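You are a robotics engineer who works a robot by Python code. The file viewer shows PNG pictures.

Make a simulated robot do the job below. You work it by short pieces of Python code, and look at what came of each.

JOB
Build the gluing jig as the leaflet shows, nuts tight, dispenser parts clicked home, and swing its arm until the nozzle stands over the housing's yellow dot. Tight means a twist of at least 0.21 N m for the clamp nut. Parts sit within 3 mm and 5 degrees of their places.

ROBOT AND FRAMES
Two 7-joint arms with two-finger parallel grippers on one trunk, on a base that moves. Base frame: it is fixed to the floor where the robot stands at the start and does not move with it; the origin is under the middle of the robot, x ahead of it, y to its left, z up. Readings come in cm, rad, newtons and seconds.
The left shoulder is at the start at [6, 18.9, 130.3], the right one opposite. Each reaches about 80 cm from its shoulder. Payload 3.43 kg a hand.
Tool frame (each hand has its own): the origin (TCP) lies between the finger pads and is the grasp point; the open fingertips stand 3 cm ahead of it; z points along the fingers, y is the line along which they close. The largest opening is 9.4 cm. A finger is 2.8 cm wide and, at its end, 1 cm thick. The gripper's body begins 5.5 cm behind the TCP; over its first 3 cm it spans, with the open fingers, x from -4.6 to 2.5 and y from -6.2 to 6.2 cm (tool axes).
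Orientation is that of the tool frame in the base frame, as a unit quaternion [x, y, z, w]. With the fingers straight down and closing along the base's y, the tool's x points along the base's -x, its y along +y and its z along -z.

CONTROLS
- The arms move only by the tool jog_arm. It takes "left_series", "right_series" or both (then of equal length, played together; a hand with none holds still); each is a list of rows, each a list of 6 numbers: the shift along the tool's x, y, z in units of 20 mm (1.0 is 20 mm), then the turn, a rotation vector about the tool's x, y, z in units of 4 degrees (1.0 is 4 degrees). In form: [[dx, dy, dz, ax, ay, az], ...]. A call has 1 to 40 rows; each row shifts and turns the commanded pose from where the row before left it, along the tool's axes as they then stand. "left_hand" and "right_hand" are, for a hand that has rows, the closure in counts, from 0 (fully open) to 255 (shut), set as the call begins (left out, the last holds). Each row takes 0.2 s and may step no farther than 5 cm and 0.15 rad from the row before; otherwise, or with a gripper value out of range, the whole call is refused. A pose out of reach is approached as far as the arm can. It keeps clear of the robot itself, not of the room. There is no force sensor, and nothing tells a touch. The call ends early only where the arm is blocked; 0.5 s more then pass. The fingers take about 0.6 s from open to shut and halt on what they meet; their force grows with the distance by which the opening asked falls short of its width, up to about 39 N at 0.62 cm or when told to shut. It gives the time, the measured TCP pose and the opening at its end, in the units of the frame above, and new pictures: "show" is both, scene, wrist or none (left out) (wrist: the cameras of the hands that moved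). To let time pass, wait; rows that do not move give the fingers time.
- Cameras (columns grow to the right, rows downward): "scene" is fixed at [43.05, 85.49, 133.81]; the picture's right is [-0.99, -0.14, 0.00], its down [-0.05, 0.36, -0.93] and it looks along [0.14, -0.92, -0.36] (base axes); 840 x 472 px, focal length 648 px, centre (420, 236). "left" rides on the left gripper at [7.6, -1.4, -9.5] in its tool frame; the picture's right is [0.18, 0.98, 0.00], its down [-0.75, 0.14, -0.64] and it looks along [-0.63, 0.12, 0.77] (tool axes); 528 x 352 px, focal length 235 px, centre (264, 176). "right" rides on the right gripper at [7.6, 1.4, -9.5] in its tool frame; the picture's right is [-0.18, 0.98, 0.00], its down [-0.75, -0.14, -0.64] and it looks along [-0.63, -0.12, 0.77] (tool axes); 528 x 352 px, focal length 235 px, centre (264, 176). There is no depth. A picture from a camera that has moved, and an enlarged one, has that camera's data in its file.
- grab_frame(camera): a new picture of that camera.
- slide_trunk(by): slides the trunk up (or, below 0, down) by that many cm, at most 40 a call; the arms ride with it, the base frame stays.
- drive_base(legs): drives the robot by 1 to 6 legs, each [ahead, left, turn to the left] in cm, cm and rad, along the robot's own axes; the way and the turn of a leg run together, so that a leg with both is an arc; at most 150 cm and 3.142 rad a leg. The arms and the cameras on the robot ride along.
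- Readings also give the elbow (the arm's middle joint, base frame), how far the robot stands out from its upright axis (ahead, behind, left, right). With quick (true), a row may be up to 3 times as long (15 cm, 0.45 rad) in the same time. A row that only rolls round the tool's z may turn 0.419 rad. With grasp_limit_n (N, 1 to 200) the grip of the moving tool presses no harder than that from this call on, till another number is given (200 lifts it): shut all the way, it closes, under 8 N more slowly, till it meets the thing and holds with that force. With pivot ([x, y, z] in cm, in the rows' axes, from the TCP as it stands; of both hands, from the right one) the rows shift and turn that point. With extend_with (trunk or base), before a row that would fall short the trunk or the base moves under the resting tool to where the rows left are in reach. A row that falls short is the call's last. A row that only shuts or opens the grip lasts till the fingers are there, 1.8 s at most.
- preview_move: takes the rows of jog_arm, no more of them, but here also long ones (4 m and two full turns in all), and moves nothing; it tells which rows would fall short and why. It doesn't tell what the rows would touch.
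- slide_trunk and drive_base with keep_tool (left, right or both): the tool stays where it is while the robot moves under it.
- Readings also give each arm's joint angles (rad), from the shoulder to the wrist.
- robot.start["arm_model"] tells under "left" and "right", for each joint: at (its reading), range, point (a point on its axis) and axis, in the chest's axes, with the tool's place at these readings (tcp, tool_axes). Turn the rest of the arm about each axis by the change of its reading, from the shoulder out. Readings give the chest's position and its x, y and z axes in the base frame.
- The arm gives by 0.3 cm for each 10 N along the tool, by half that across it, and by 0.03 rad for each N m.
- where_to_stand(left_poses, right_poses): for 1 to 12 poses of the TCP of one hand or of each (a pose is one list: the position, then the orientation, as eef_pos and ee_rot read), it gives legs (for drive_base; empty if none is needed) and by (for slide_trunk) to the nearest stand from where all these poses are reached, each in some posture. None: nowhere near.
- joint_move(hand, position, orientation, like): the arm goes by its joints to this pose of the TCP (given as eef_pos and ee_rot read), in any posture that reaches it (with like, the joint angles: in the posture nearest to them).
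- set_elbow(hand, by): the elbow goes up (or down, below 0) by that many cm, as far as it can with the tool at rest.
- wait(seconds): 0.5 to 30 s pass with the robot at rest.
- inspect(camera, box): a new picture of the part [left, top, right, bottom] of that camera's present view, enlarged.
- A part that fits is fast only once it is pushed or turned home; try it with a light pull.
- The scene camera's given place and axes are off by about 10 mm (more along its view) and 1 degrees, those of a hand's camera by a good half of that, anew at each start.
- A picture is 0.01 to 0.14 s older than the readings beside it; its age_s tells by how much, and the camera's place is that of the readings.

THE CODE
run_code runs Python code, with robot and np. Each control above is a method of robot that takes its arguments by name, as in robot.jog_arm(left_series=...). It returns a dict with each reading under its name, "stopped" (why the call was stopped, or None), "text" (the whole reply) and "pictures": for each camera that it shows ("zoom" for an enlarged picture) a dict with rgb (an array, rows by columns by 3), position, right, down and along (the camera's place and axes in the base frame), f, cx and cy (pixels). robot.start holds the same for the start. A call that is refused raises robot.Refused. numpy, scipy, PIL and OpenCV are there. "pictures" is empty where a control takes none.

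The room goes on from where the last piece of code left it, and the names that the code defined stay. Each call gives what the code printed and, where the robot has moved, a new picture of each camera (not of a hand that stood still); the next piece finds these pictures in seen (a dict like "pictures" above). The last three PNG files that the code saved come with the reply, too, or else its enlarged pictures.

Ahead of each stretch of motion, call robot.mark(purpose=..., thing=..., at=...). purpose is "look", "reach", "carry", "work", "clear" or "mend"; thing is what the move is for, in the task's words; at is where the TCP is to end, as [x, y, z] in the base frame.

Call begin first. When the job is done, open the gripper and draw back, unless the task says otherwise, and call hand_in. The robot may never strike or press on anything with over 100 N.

Request:
begin()

```text
The code runs in /workdir/runs/start0.
clock: 0.0
left_eef_pos: [41.2, -3.66, 113.41]
left_ee_rot: [0.0, 1.0, 0.0, -0.001]
left_finger_gap: 9.38
left_joint angles: [-0.569, 0.627, 0.073, 1.773, 0.0, 0.668, 0.569]
left_elbow: [24.55, 6.84, 153.15]
right_eef_pos: [26.82, -31.51, 119.72]
right_ee_rot: [0.0, 1.0, 0.001, -0.001]
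right_finger_gap: 9.39
right_joint angles: [0.546, -0.058, 0.304, 2.307, 0.0, 0.59, -0.546]
right_elbow: [11.45, -22.09, 160.77]
trunk travel left (down, up): [-87.5, 11.5]
robot x, y, heading: [0.08, 0.25, -0.003]
stands out: [46.7, 23.0, 27.8, 37.8]
chest position: [0.17, -0.22, 130.14]
chest axes: [[1.0, 0.0, -0.0011], [0.0, 1.0, 0.001], [0.0011, -0.001, 1.0]]
at 0 s; pictures: scene, right, left
```

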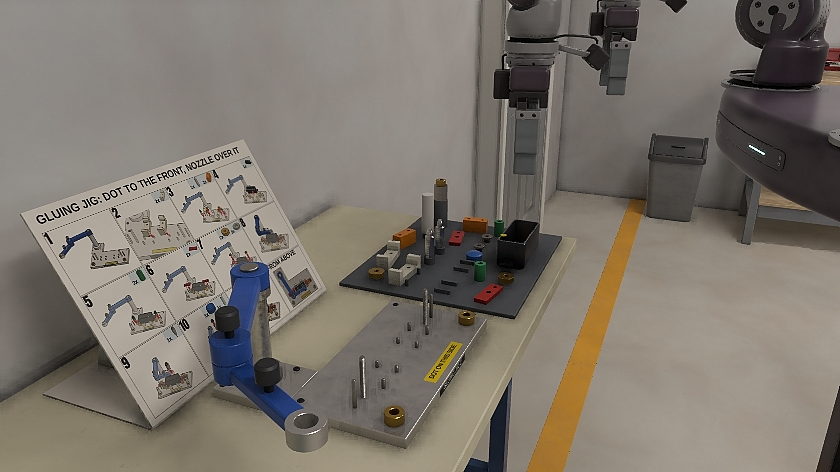

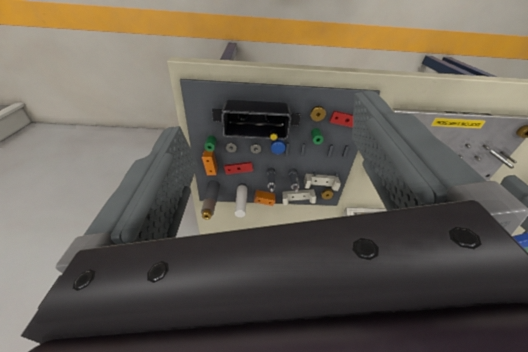

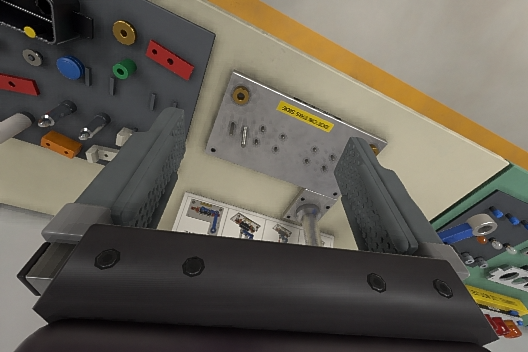

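```python
print(robot.start.keys())
for k,p in robot.start['pictures'].items():
    print(k,{a:(b if a!='rgb' else b.shape) for a,b in p.items()})
print(robot.start['arm_model'])
r=robot.inspect(camera='scene',box=[10,130,340,440])
print(r['pictures'].keys(), r['pictures']['zoom']['rgb'].shape)
print(r['text'])
```

```text
dict_keys(['stopped', 'text', 'clock', 'left_eef_pos', 'left_ee_rot', 'left_finger_gap', 'left_joint angles', 'left_elbow', 'right_eef_pos', 'right_ee_rot', 'right_finger_gap', 'right_joint angles', 'right_elbow', 'trunk travel left (down, up)', 'robot x, y, heading', 'stands out', 'chest position', 'chest axes', 'pictures', 'arm_model'])
scene {'position': array([ 43.05,  85.49, 133.81]), 'right': array([-0.9894, -0.145 ,  0.    ]), 'down': array([-0.0521,  0.3555, -0.9332]), 'along': array([ 0.1353, -0.9234, -0.3593]), 'f': 648.4, 'cx': 420.0, 'cy': 236.0, 'age_s': 0.042, 'rgb': (472, 840, 3)}
right {'position': array([ 19.15, -30.17, 128.98]), 'right': array([ 1.842e-01,  9.829e-01, -2.000e-04]), 'down': array([ 0.7539, -0.1411,  0.6417]), 'along': array([ 0.6306, -0.1184, -0.767 ]), 'f': 235.4, 'cx': 264.0, 'cy': 176.0, 'age_s': 0.051, 'rgb': (352, 528, 3)}
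left {'position': array([ 33.53,  -4.98, 122.93]), 'right': array([-0.1833,  0.983 ,  0.001 ]), 'down': array([0.7552, 0.1402, 0.6403]), 'along': array([ 0.6293,  0.1181, -0.7682]), 'f': 235.4, 'cx': 264.0, 'cy': 176.0, 'age_s': 0.025, 'rgb': (352, 528, 3)}
{'left': {'at': [-0.56845, 0.62692, 0.07295, 1.77308, 0.00017, 0.66864, 0.56828], 'range': [[-2.25147, 2.25147], [-0.31416, 2.70526], [-0.45379, 1.65806], [0.03491, 2.56563], [-2.86234, 2.86234], [-2.00713, 0.95993], [-3.00197, 3.00197]], 'point': [[5.87, 19.0, -9.97], [5.86, 19.01, 0.03], [13.7, 14.01, 12.9], [24.54, 7.08, 22.83], [31.36, 2.73, 18.2], [40.98, -3.43, 3.78], [40.99, -3.43, -3.22]], 'axis': [[-0.0011, 0.001, 1.0], [0.5384, 0.8427, -0.0003], [0.5384, 0.8427, -0.0003], [0.5384, 0.8427, -0.0003], [-0.5232, 0.3345, 0.7838], [0.5383, 0.8427, -0.0003], [-0.0011, 0.0011, 1.0]], 'slides': [False, False, False, False, False, False, False], 'tcp': [41.0, -3.45, -16.72], 'tool_axes': [[-1.0, 0.0001, -0.0011], [0.0001, 1.0, -0.0011], [0.0011, -0.0011, -1.0]]}, 'right': {'at': [0.54576, -0.05777, 0.30334, 2.3068, -0.00017, 0.58905, -0.54576], 'range': [[-2.25147, 2.25147], [-0.31416, 2.70526], [-0.45379, 1.65806], [0.03491, 2.56563], [-2.86234, 2.86234], [-2.00713, 0.95993], [-3.00197, 3.00197]], 'point': [[5.87, -18.77, -9.94], [5.86, -18.76, 0.06], [5.06, -18.26, 15.91], [11.22, -22.0, 30.48], [17.8, -26.0, 25.22], [26.55, -31.32, 9.94], [26.56, -31.33, 2.94]], 'axis': [[0.0011, -0.001, -1.0], [0.5191, 0.8547, -0.0003], [0.5191, 0.8547, -0.0003], [0.5191, 0.8547, -0.0003], [0.4758, -0.2892, -0.8306], [0.519, 0.8548, -0.0004], [0.0011, -0.0011, -1.0]], 'slides': [False, False, False, False, False, False, False], 'tcp': [26.57, -31.34, -10.56], 'tool_axes': [[-1.0, -0.0001, -0.0011], [-0.0001, 1.0, -0.0011], [0.0011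, -0.0011, -1.0]]}}
dict_keys(['zoom']) (472, 840, 3)
1.52 times; it has an f, cx and cy of its own
at 0 s; pictures: 002_zoom.png
```

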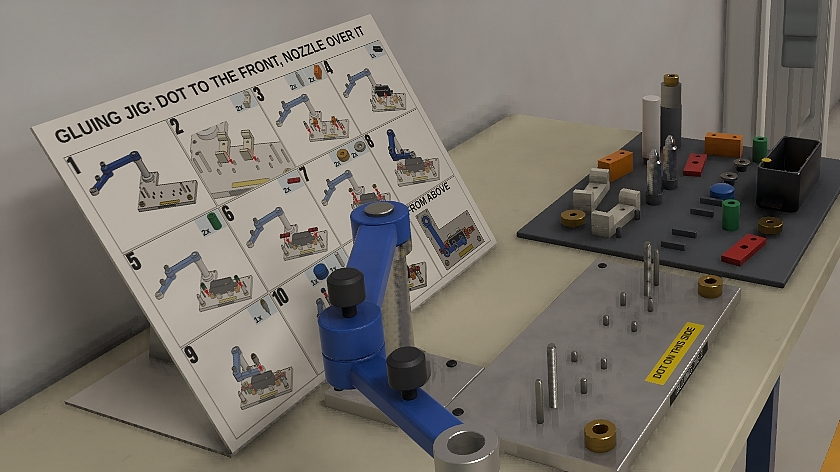

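```python
import cv2
from PIL import Image
def save(n,a): Image.fromarray(a).save(n)
def zoom(cam,box):
    r=robot.inspect(camera=cam,box=box); return r['pictures']['zoom']
Z={}
Z['a']=zoom('scene',[40,205,180,284])
Z['b']=zoom('scene',[140,160,280,239])
Z['c']=zoom('scene',[80,255,220,334])
```

```text
at 0 s; pictures: 003_zoom.png, 004_zoom.png, 005_zoom.png
```

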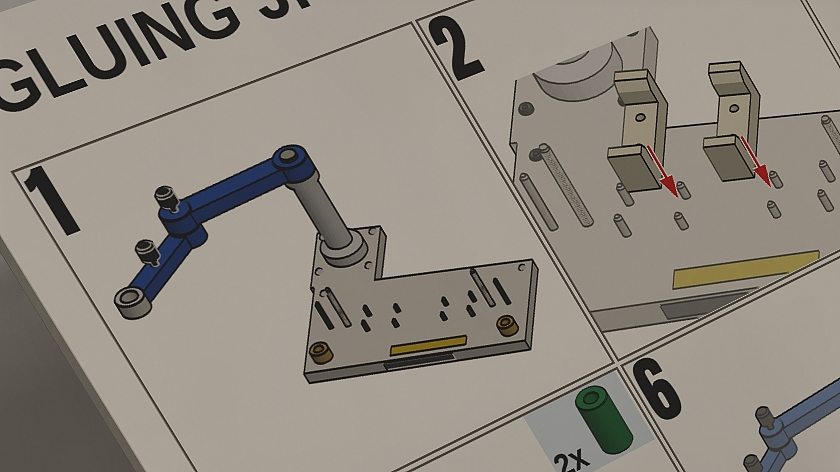

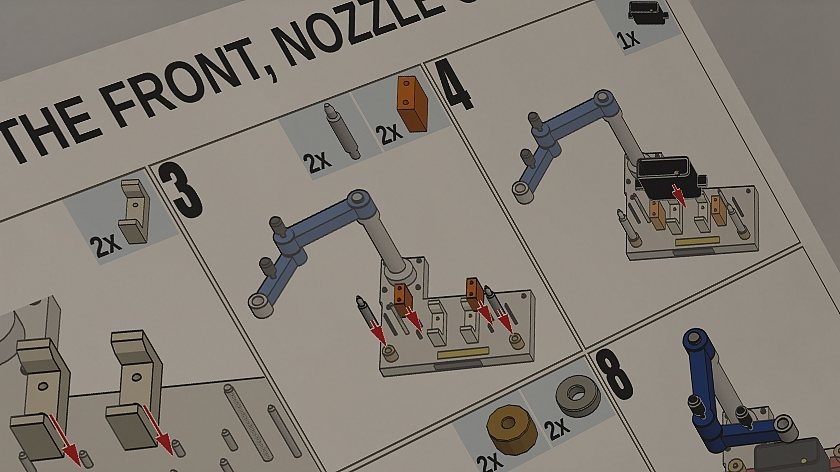

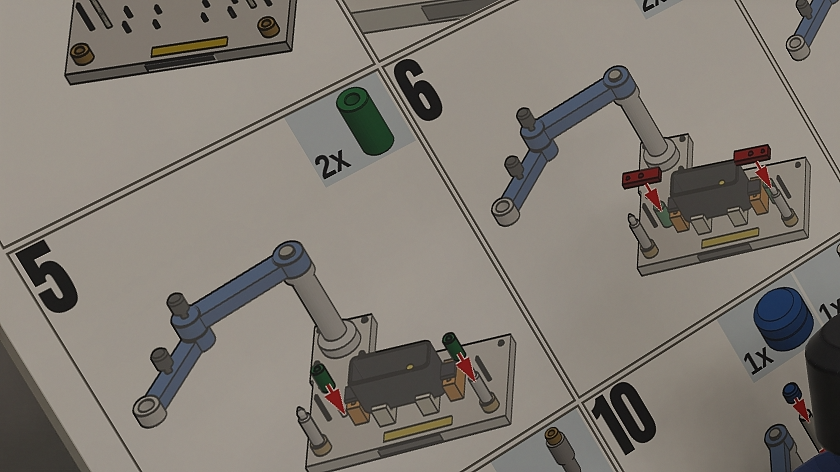

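```python
def mosaic(cam,x0,y0,x1,y1,s=6):
    W,H={'scene':(840,472)}.get(cam,(528,352))
    bw,bh=W/s,H/s
    out=np.zeros((int((y1-y0)*s),int((x1-x0)*s),3),np.uint8)
    base=robot.grab_frame(camera=cam)['pictures'][cam]
    ys=np.arange(y0,y1,bh-4); xs=np.arange(x0,x1,bw-4)
    for y in ys:
        for x in xs:
            xx=int(min(x,W-bw)); yy=int(min(y,H-bh))
            z=zoom(cam,[xx,yy,int(xx+bw),int(yy+bh)])
            k=z['f']/base['f']
            # base pixel u -> zoom pixel: (u-cx)*k+zcx
            a=s/k
            M=np.array([[a,0,(-z['cx']/k+base['cx']-x0)*s+(a-1)*.5],[0,a,(-z['cy']/k+base['cy']-y0)*s+(a-1)*.5]])
            w=cv2.warpAffine(z['rgb'],M,out.shape[1::-1],flags=cv2.INTER_LINEAR)
            m=cv2.warpAffine(np.ones(z['rgb'].shape[:2],np.uint8)*255,M,out.shape[1::-1])
            out[m>=254]=w[m>=254]
    return out
z=Z['a'];print({a:b for a,b in z.items() if a!='rgb'})
ML=mosaic('scene',10,130,340,440)
save('ml.png',ML)
src=(np.float32([[21,213],[245,139],[327,290],[153,428]])-[10,130])*6
Hm=cv2.getPerspectiveTransform(src.astype(np.float32),np.float32([[0,0],[2400,0],[2400,1800],[0,1800]]))
LF=cv2.warpPerspective(ML,Hm,(2400,1800),flags=cv2.INTER_CUBIC)
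save('leaf.png',LF)
```

```text
{'position': array([ 43.05,  85.49, 133.81]), 'right': array([-0.9894, -0.145 ,  0.    ]), 'down': array([-0.0521,  0.3555, -0.9332]), 'along': array([ 0.1353, -0.9234, -0.3593]), 'f': 3874.0, 'cx': 2272.2, 'cy': 185.2, 'age_s': 0.042}
at 0 s; pictures: ml.png
```

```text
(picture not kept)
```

View /workdir/runs/start0/leaf.png

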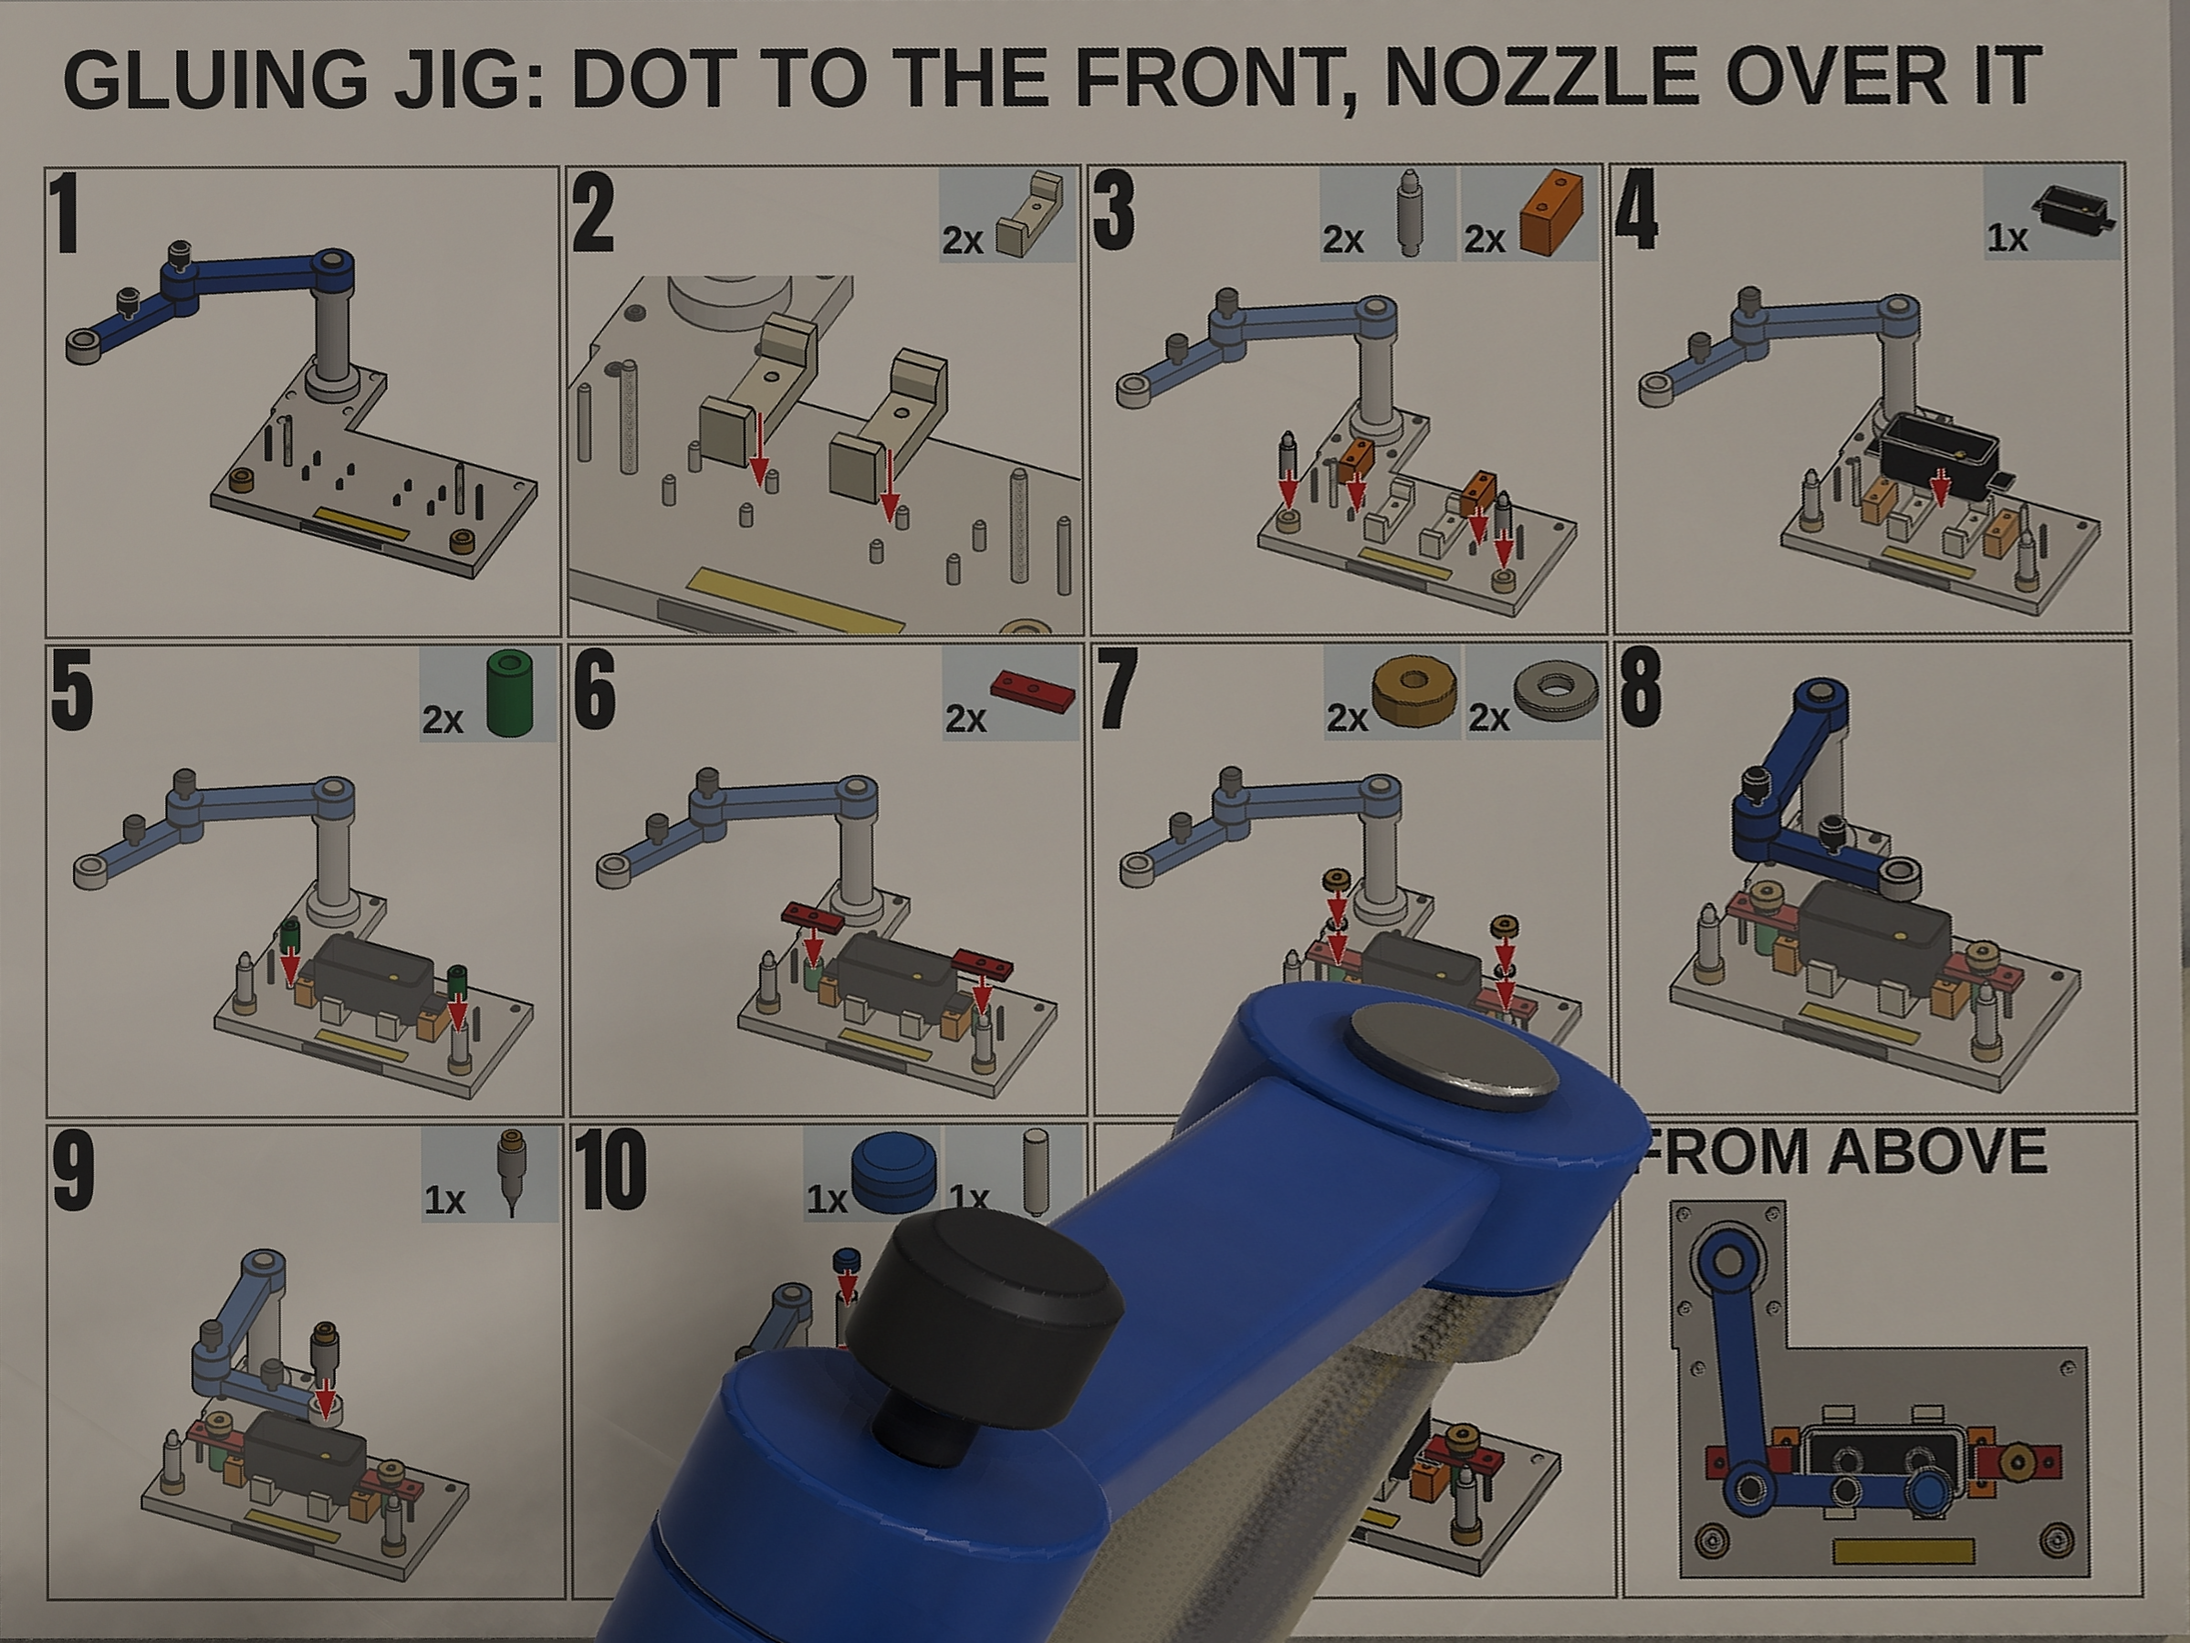

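```python
MT=mosaic('scene',330,165,580,325)
save('mt.png',MT)
MB=mosaic('scene',270,275,500,460)
save('mb.png',MB)
```

```text
at 0 s; pictures: mt.png, mb.png
```

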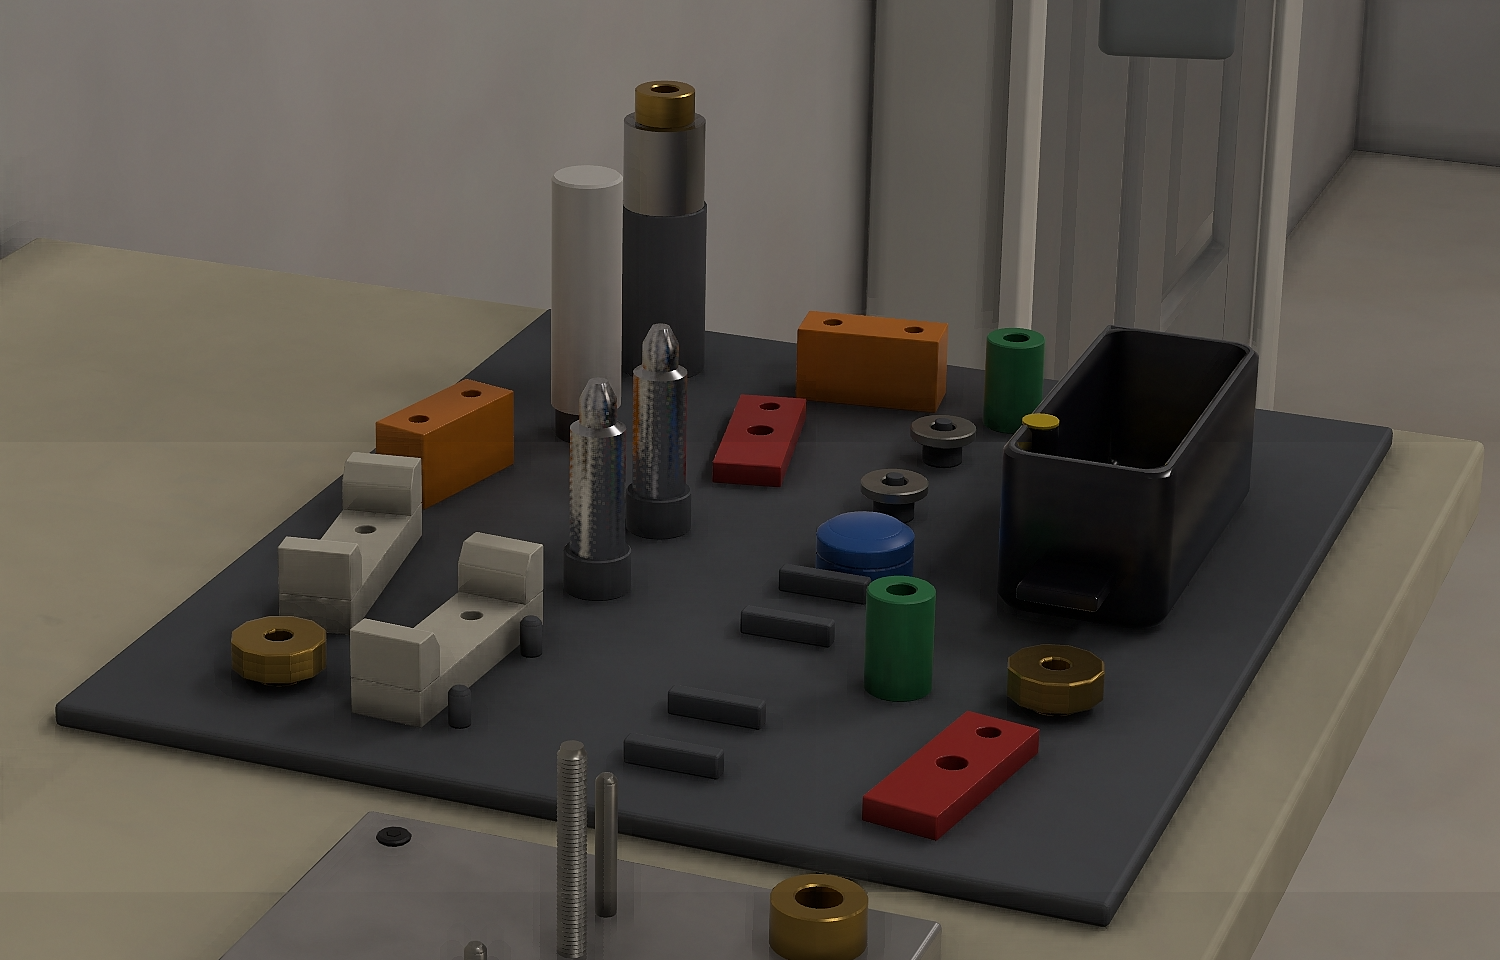

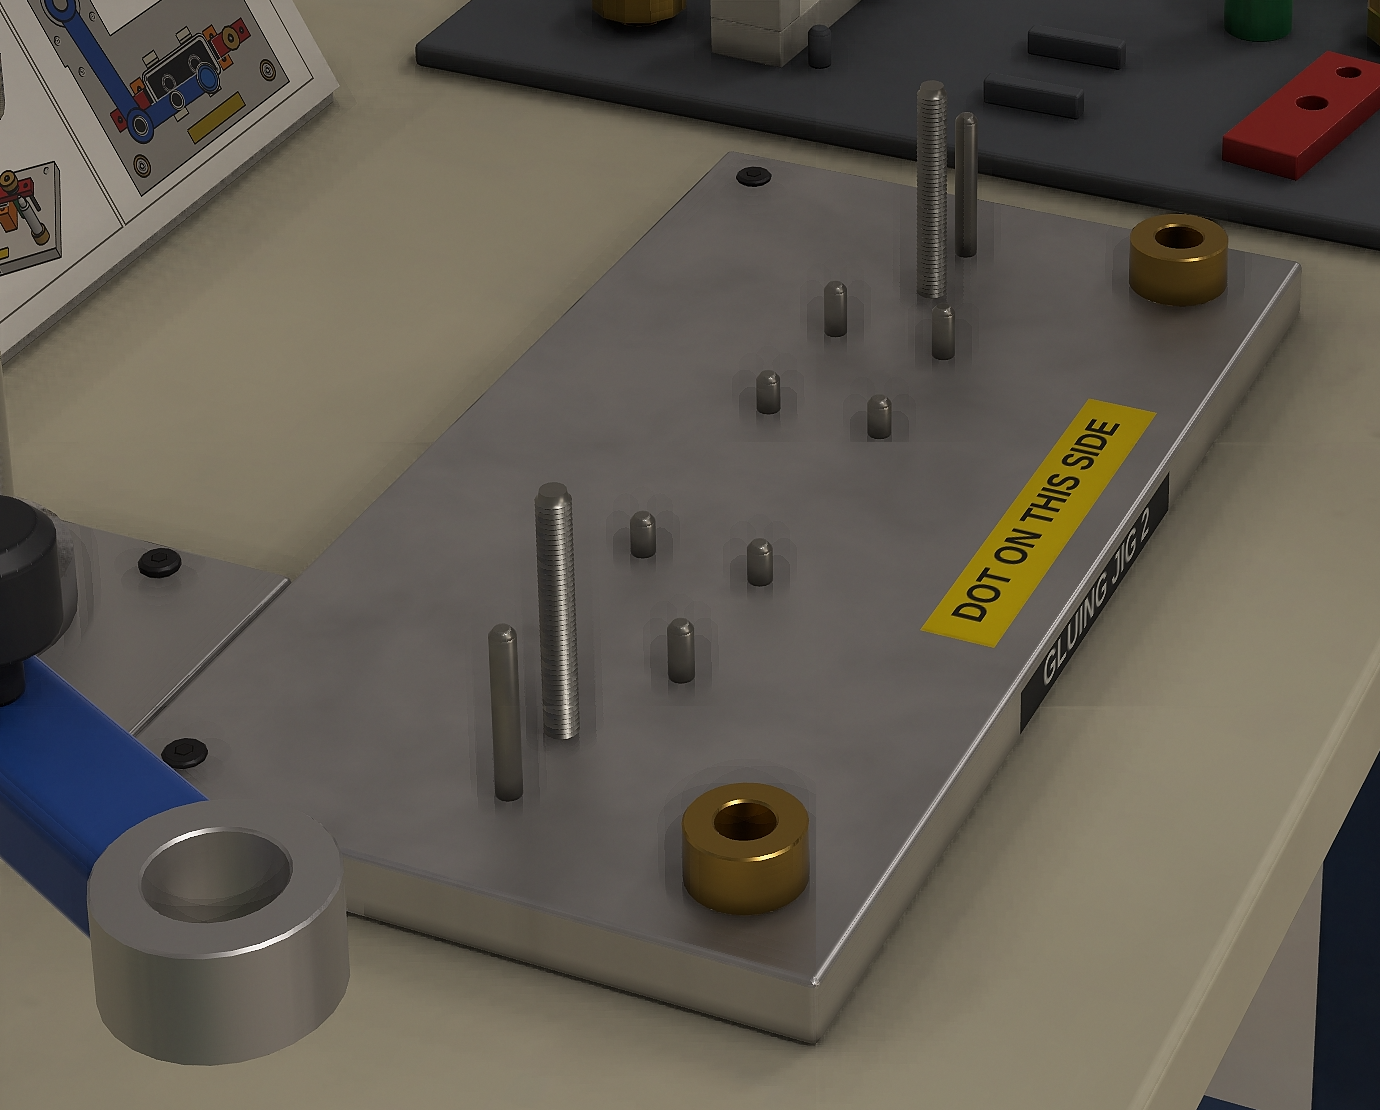

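```python
MR=mosaic('right',160,50,400,230)
save('mr.png',MR)
MLh=mosaic('left',170,55,410,255)
save('mlh.png',MLh)
MLt=mosaic('left',0,0,225,175)
save('mlt.png',MLt)
```

```text
at 0 s; pictures: mr.png, mlh.png, mlt.png
```

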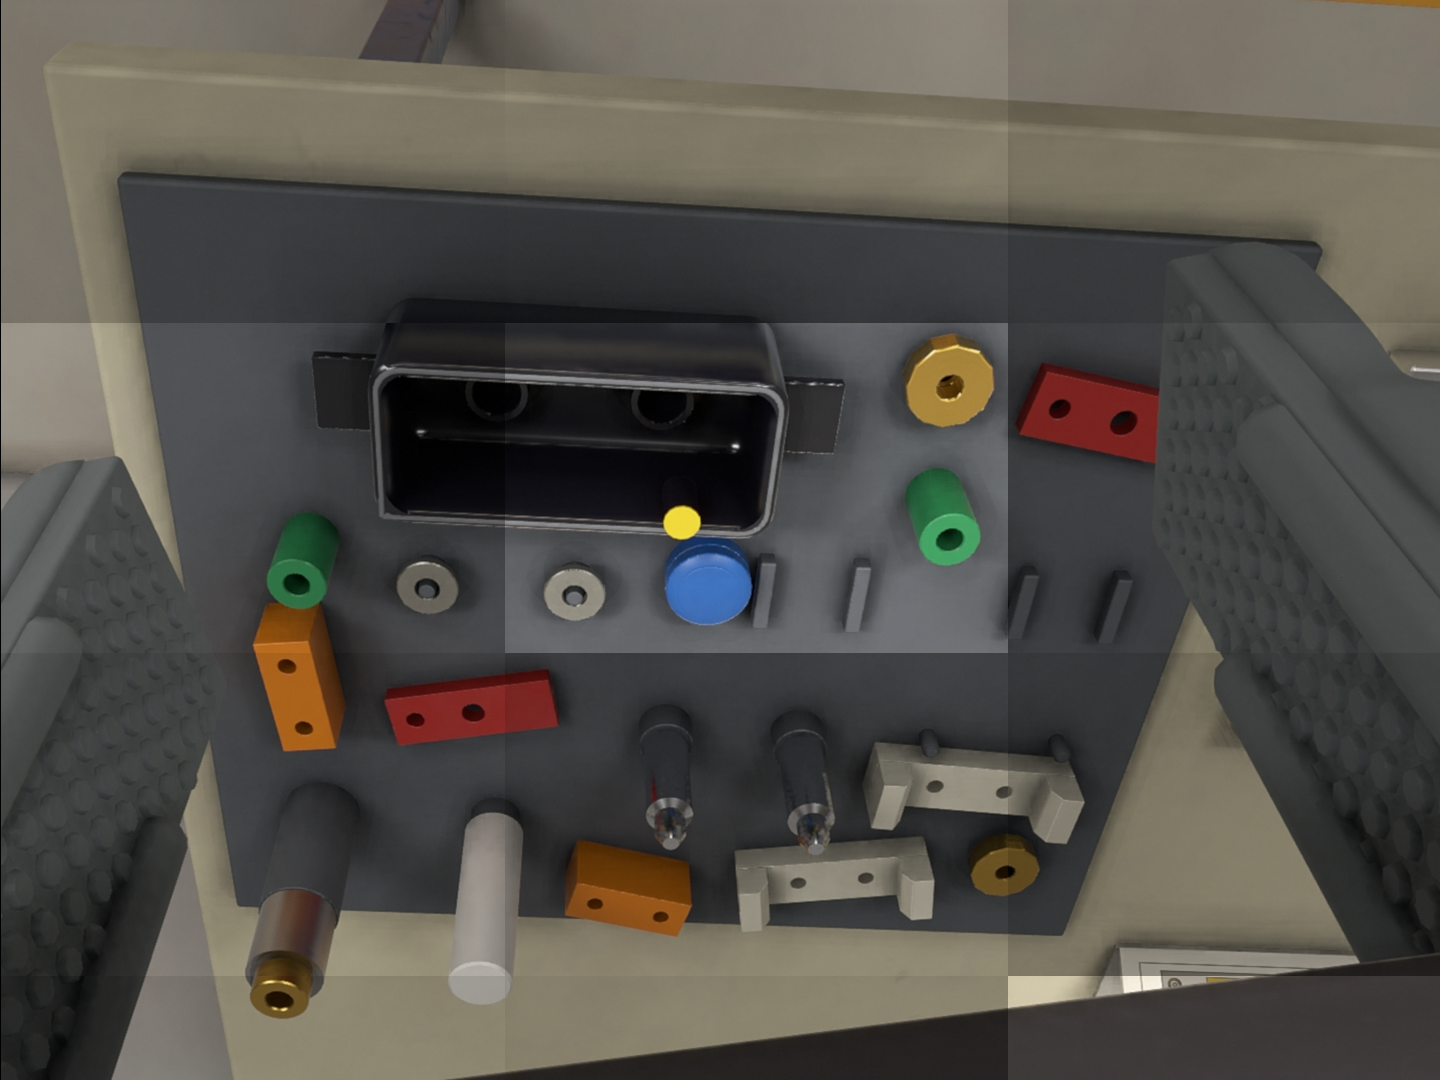

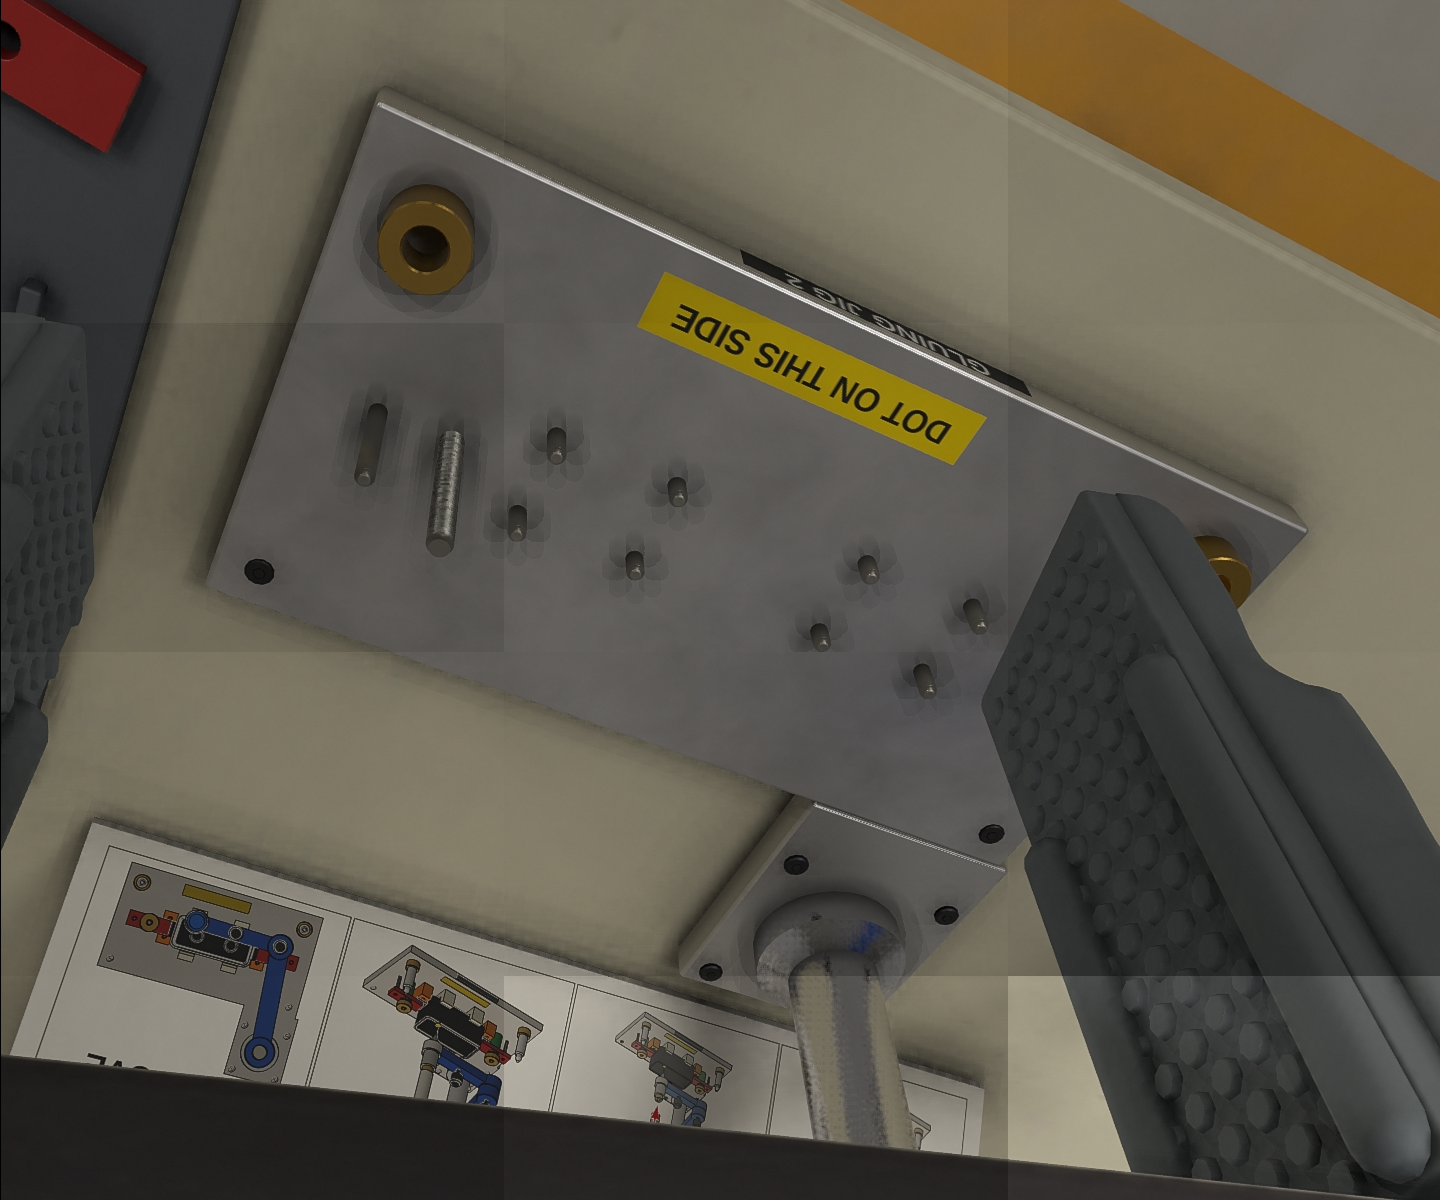

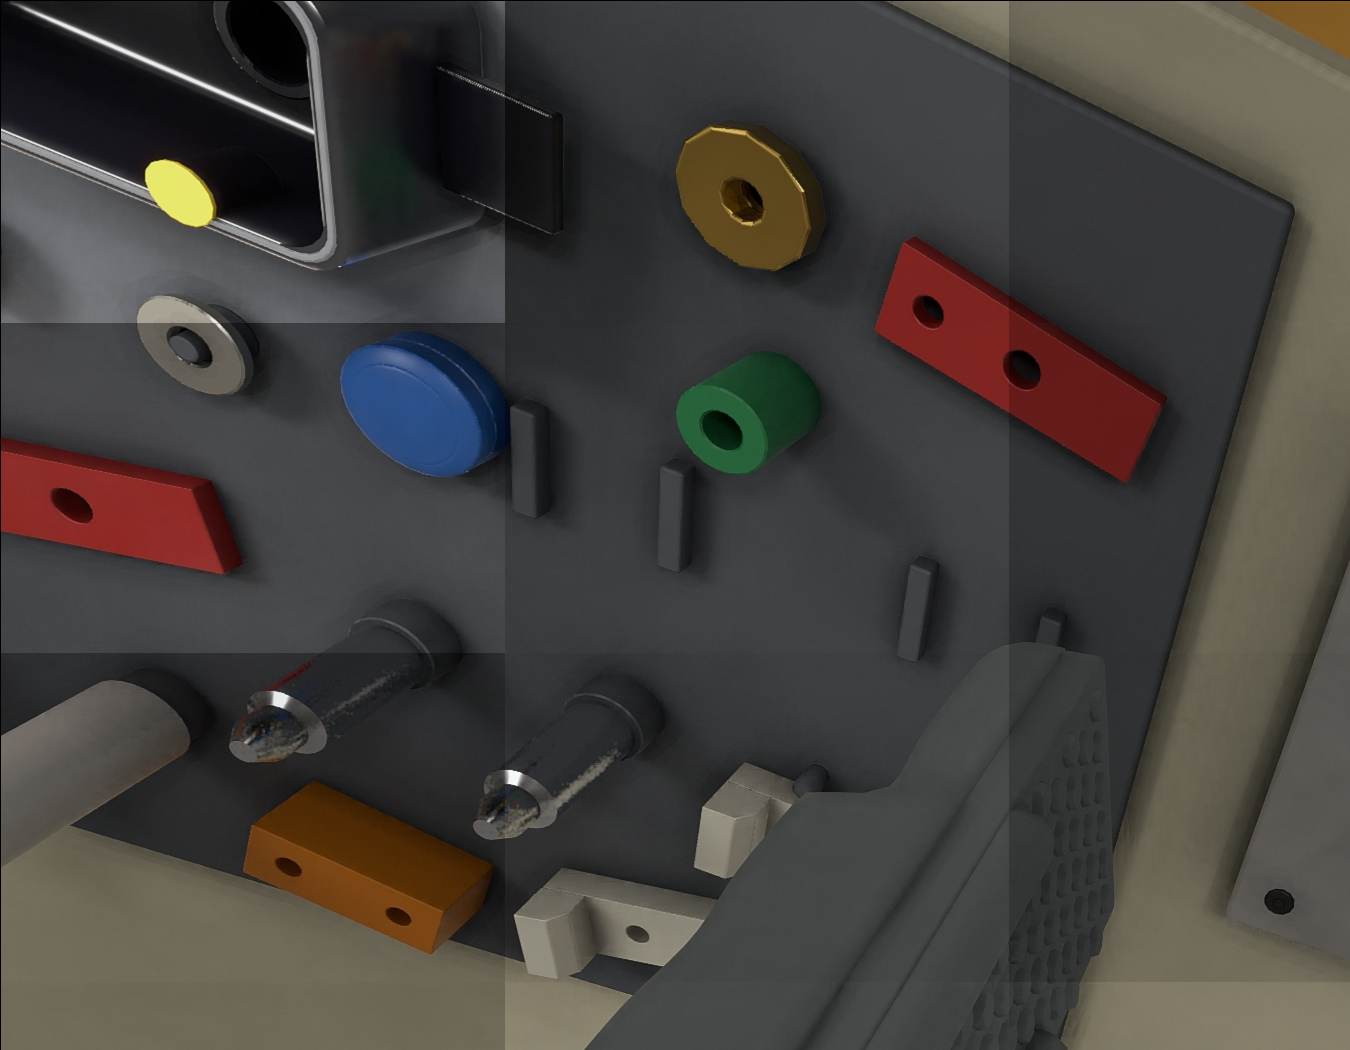

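```python
import time, os
print(os.cpu_count())
MG=mosaic('scene',470,0,700,190)
save('mg.png',MG)
ML2=mosaic('left',410,130,528,352)
save('ml2.png',ML2)
```

```text
2
at 0 s; pictures: mg.png, ml2.png
```

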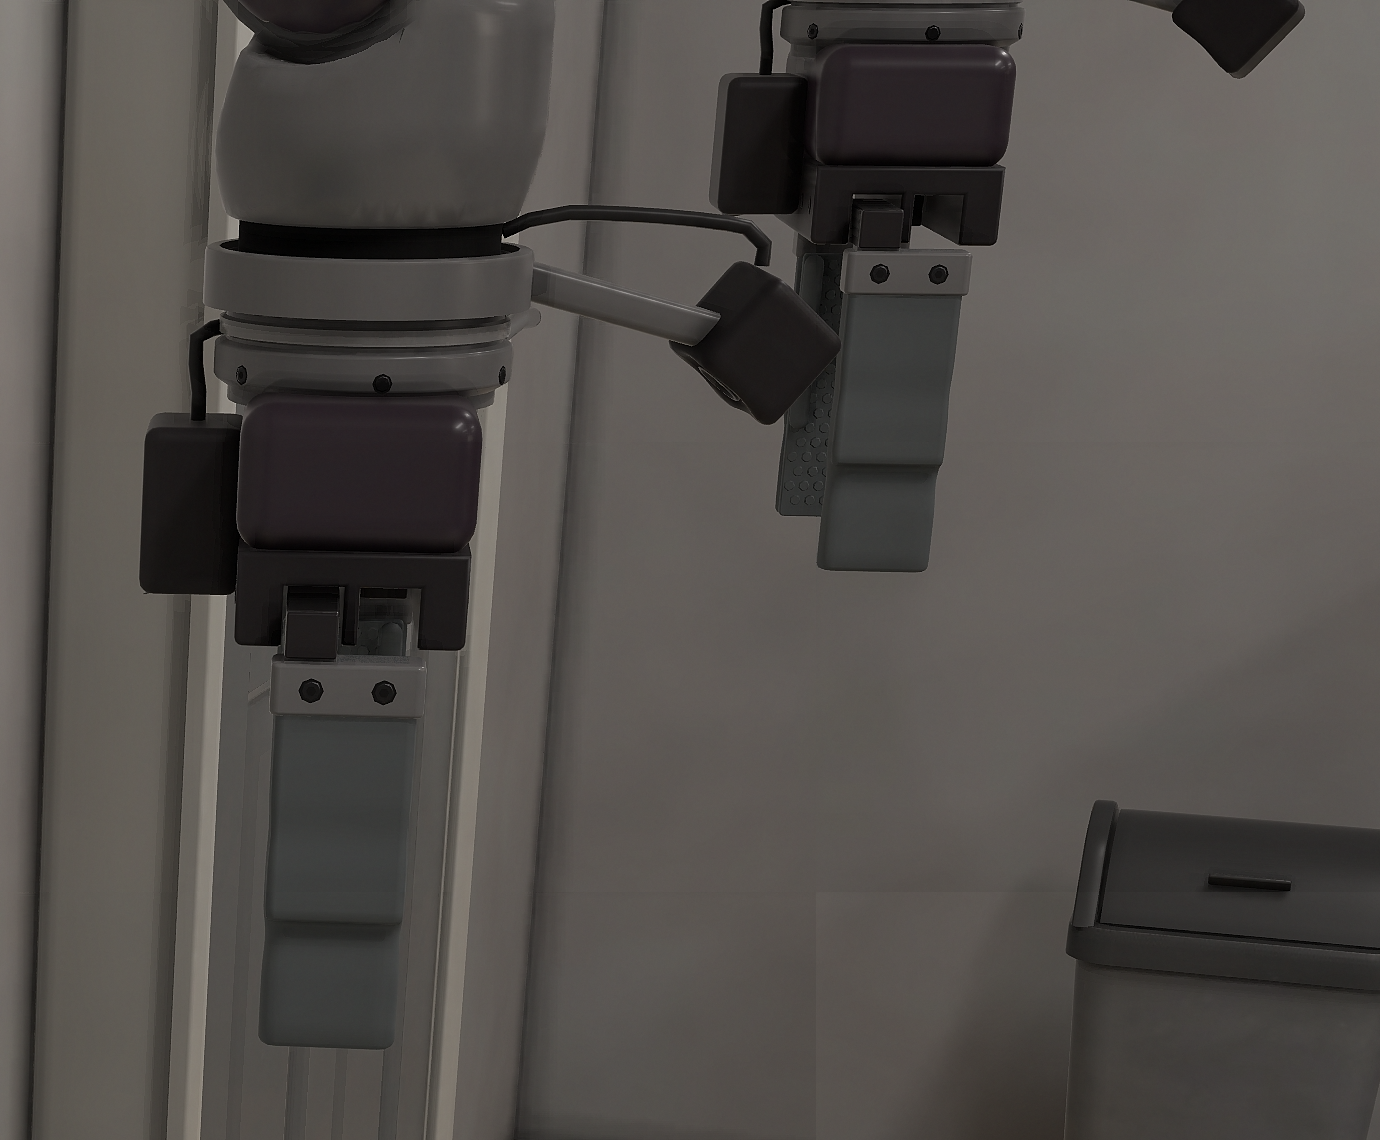

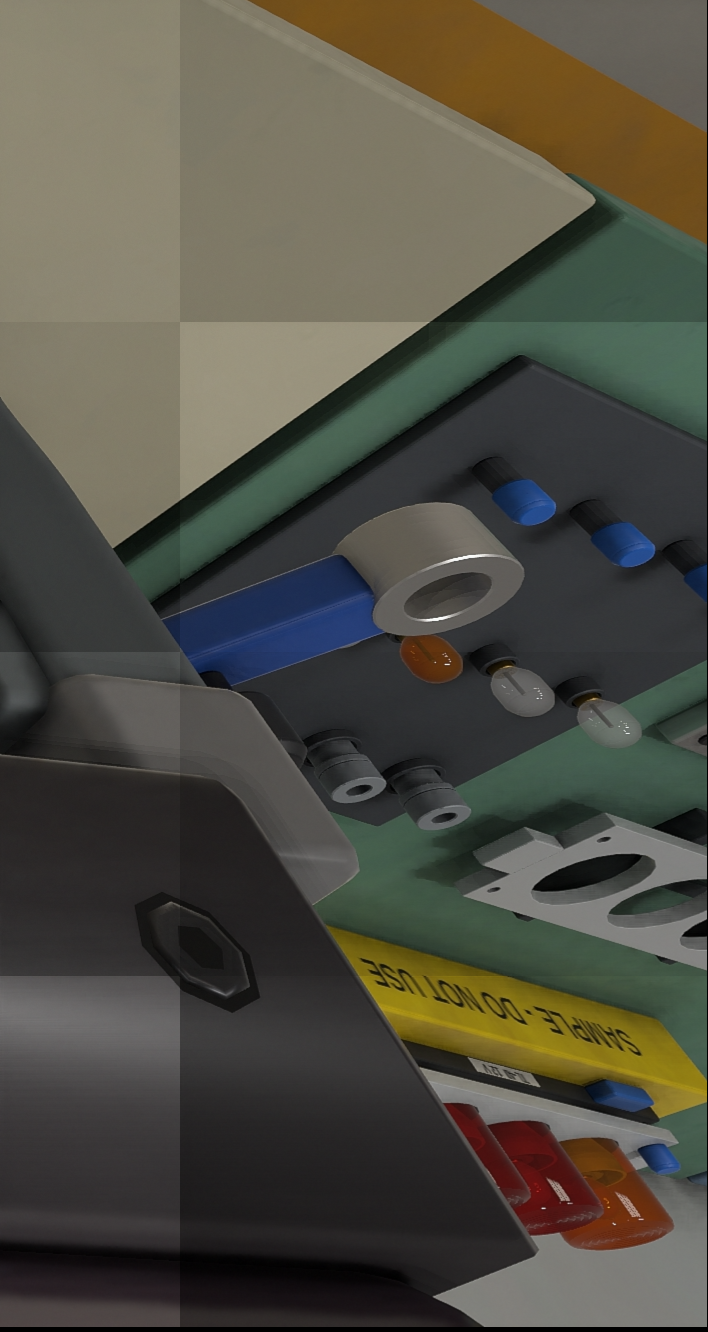

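```python
lib = r'''
import numpy as np, cv2, pickle
from PIL import Image
from scipy.spatial.transform import Rotation as Rot
from scipy.optimize import least_squares
np.set_printoptions(precision=3,suppress=True,linewidth=160)
def camR(p):
    M=np.array([p['right'],p['down'],p['along']],float).T
    u,s,vt=np.linalg.svd(M); return u@vt
'''
exec(lib)
S0=robot.start
def tcp(r,h): return np.array(r[h+'_eef_pos'],float), Rot.from_quat(r[h+'_ee_rot']).as_matrix()
for h in ['left','right']:
    p,R=tcp(S0,h); c=S0['pictures'][h]
    print(h,S0[h+'_eef_pos'],S0[h+'_ee_rot'],R.T@(c['position']-p),'\n',R.T@camR(c))
# nominal mounts
def nominal(h):
    sg=1 if h=='right' else -1
    pos=np.array([7.6,1.4*sg,-9.5]); 
    c=S0['pictures'][h]; p,R=tcp(S0,h)
    return R.T@(c['position']-p), R.T@camR(c)
print(S0['text'][:300])
print(robot.grab_frame(camera='right').keys())
```

```text
left [41.2, -3.66, 113.41] [0.0, 1.0, 0.0, -0.001] [ 7.689 -1.32  -9.505] 
 [[ 0.183 -0.754 -0.631]
 [ 0.983  0.14   0.118]
 [-0.001 -0.642  0.767]]
right [26.82, -31.51, 119.72] [0.0, 1.0, 0.001, -0.001] [ 7.689  1.359 -9.242] 
 [[-0.184 -0.753 -0.632]
 [ 0.983 -0.14  -0.12 ]
 [ 0.002 -0.643  0.765]]
clock: 0.0
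left_eef_pos: [41.2, -3.66, 113.41]
left_ee_rot: [0.0, 1.0, 0.0, -0.001]
left_finger_gap: 9.38
left_joint angles: [-0.569, 0.627, 0.073, 1.773, 0.0, 0.668, 0.569]
left_elbow: [24.55, 6.84, 153.15]
right_eef_pos: [26.82, -31.51, 119.72]
right_ee_rot: [0.0, 1.0, 0.001, -0.001]
right_finger_
dict_keys(['stopped', 'text', 'taken', 'pictures'])
at 0 s; pictures: none, as the robot has not moved
```

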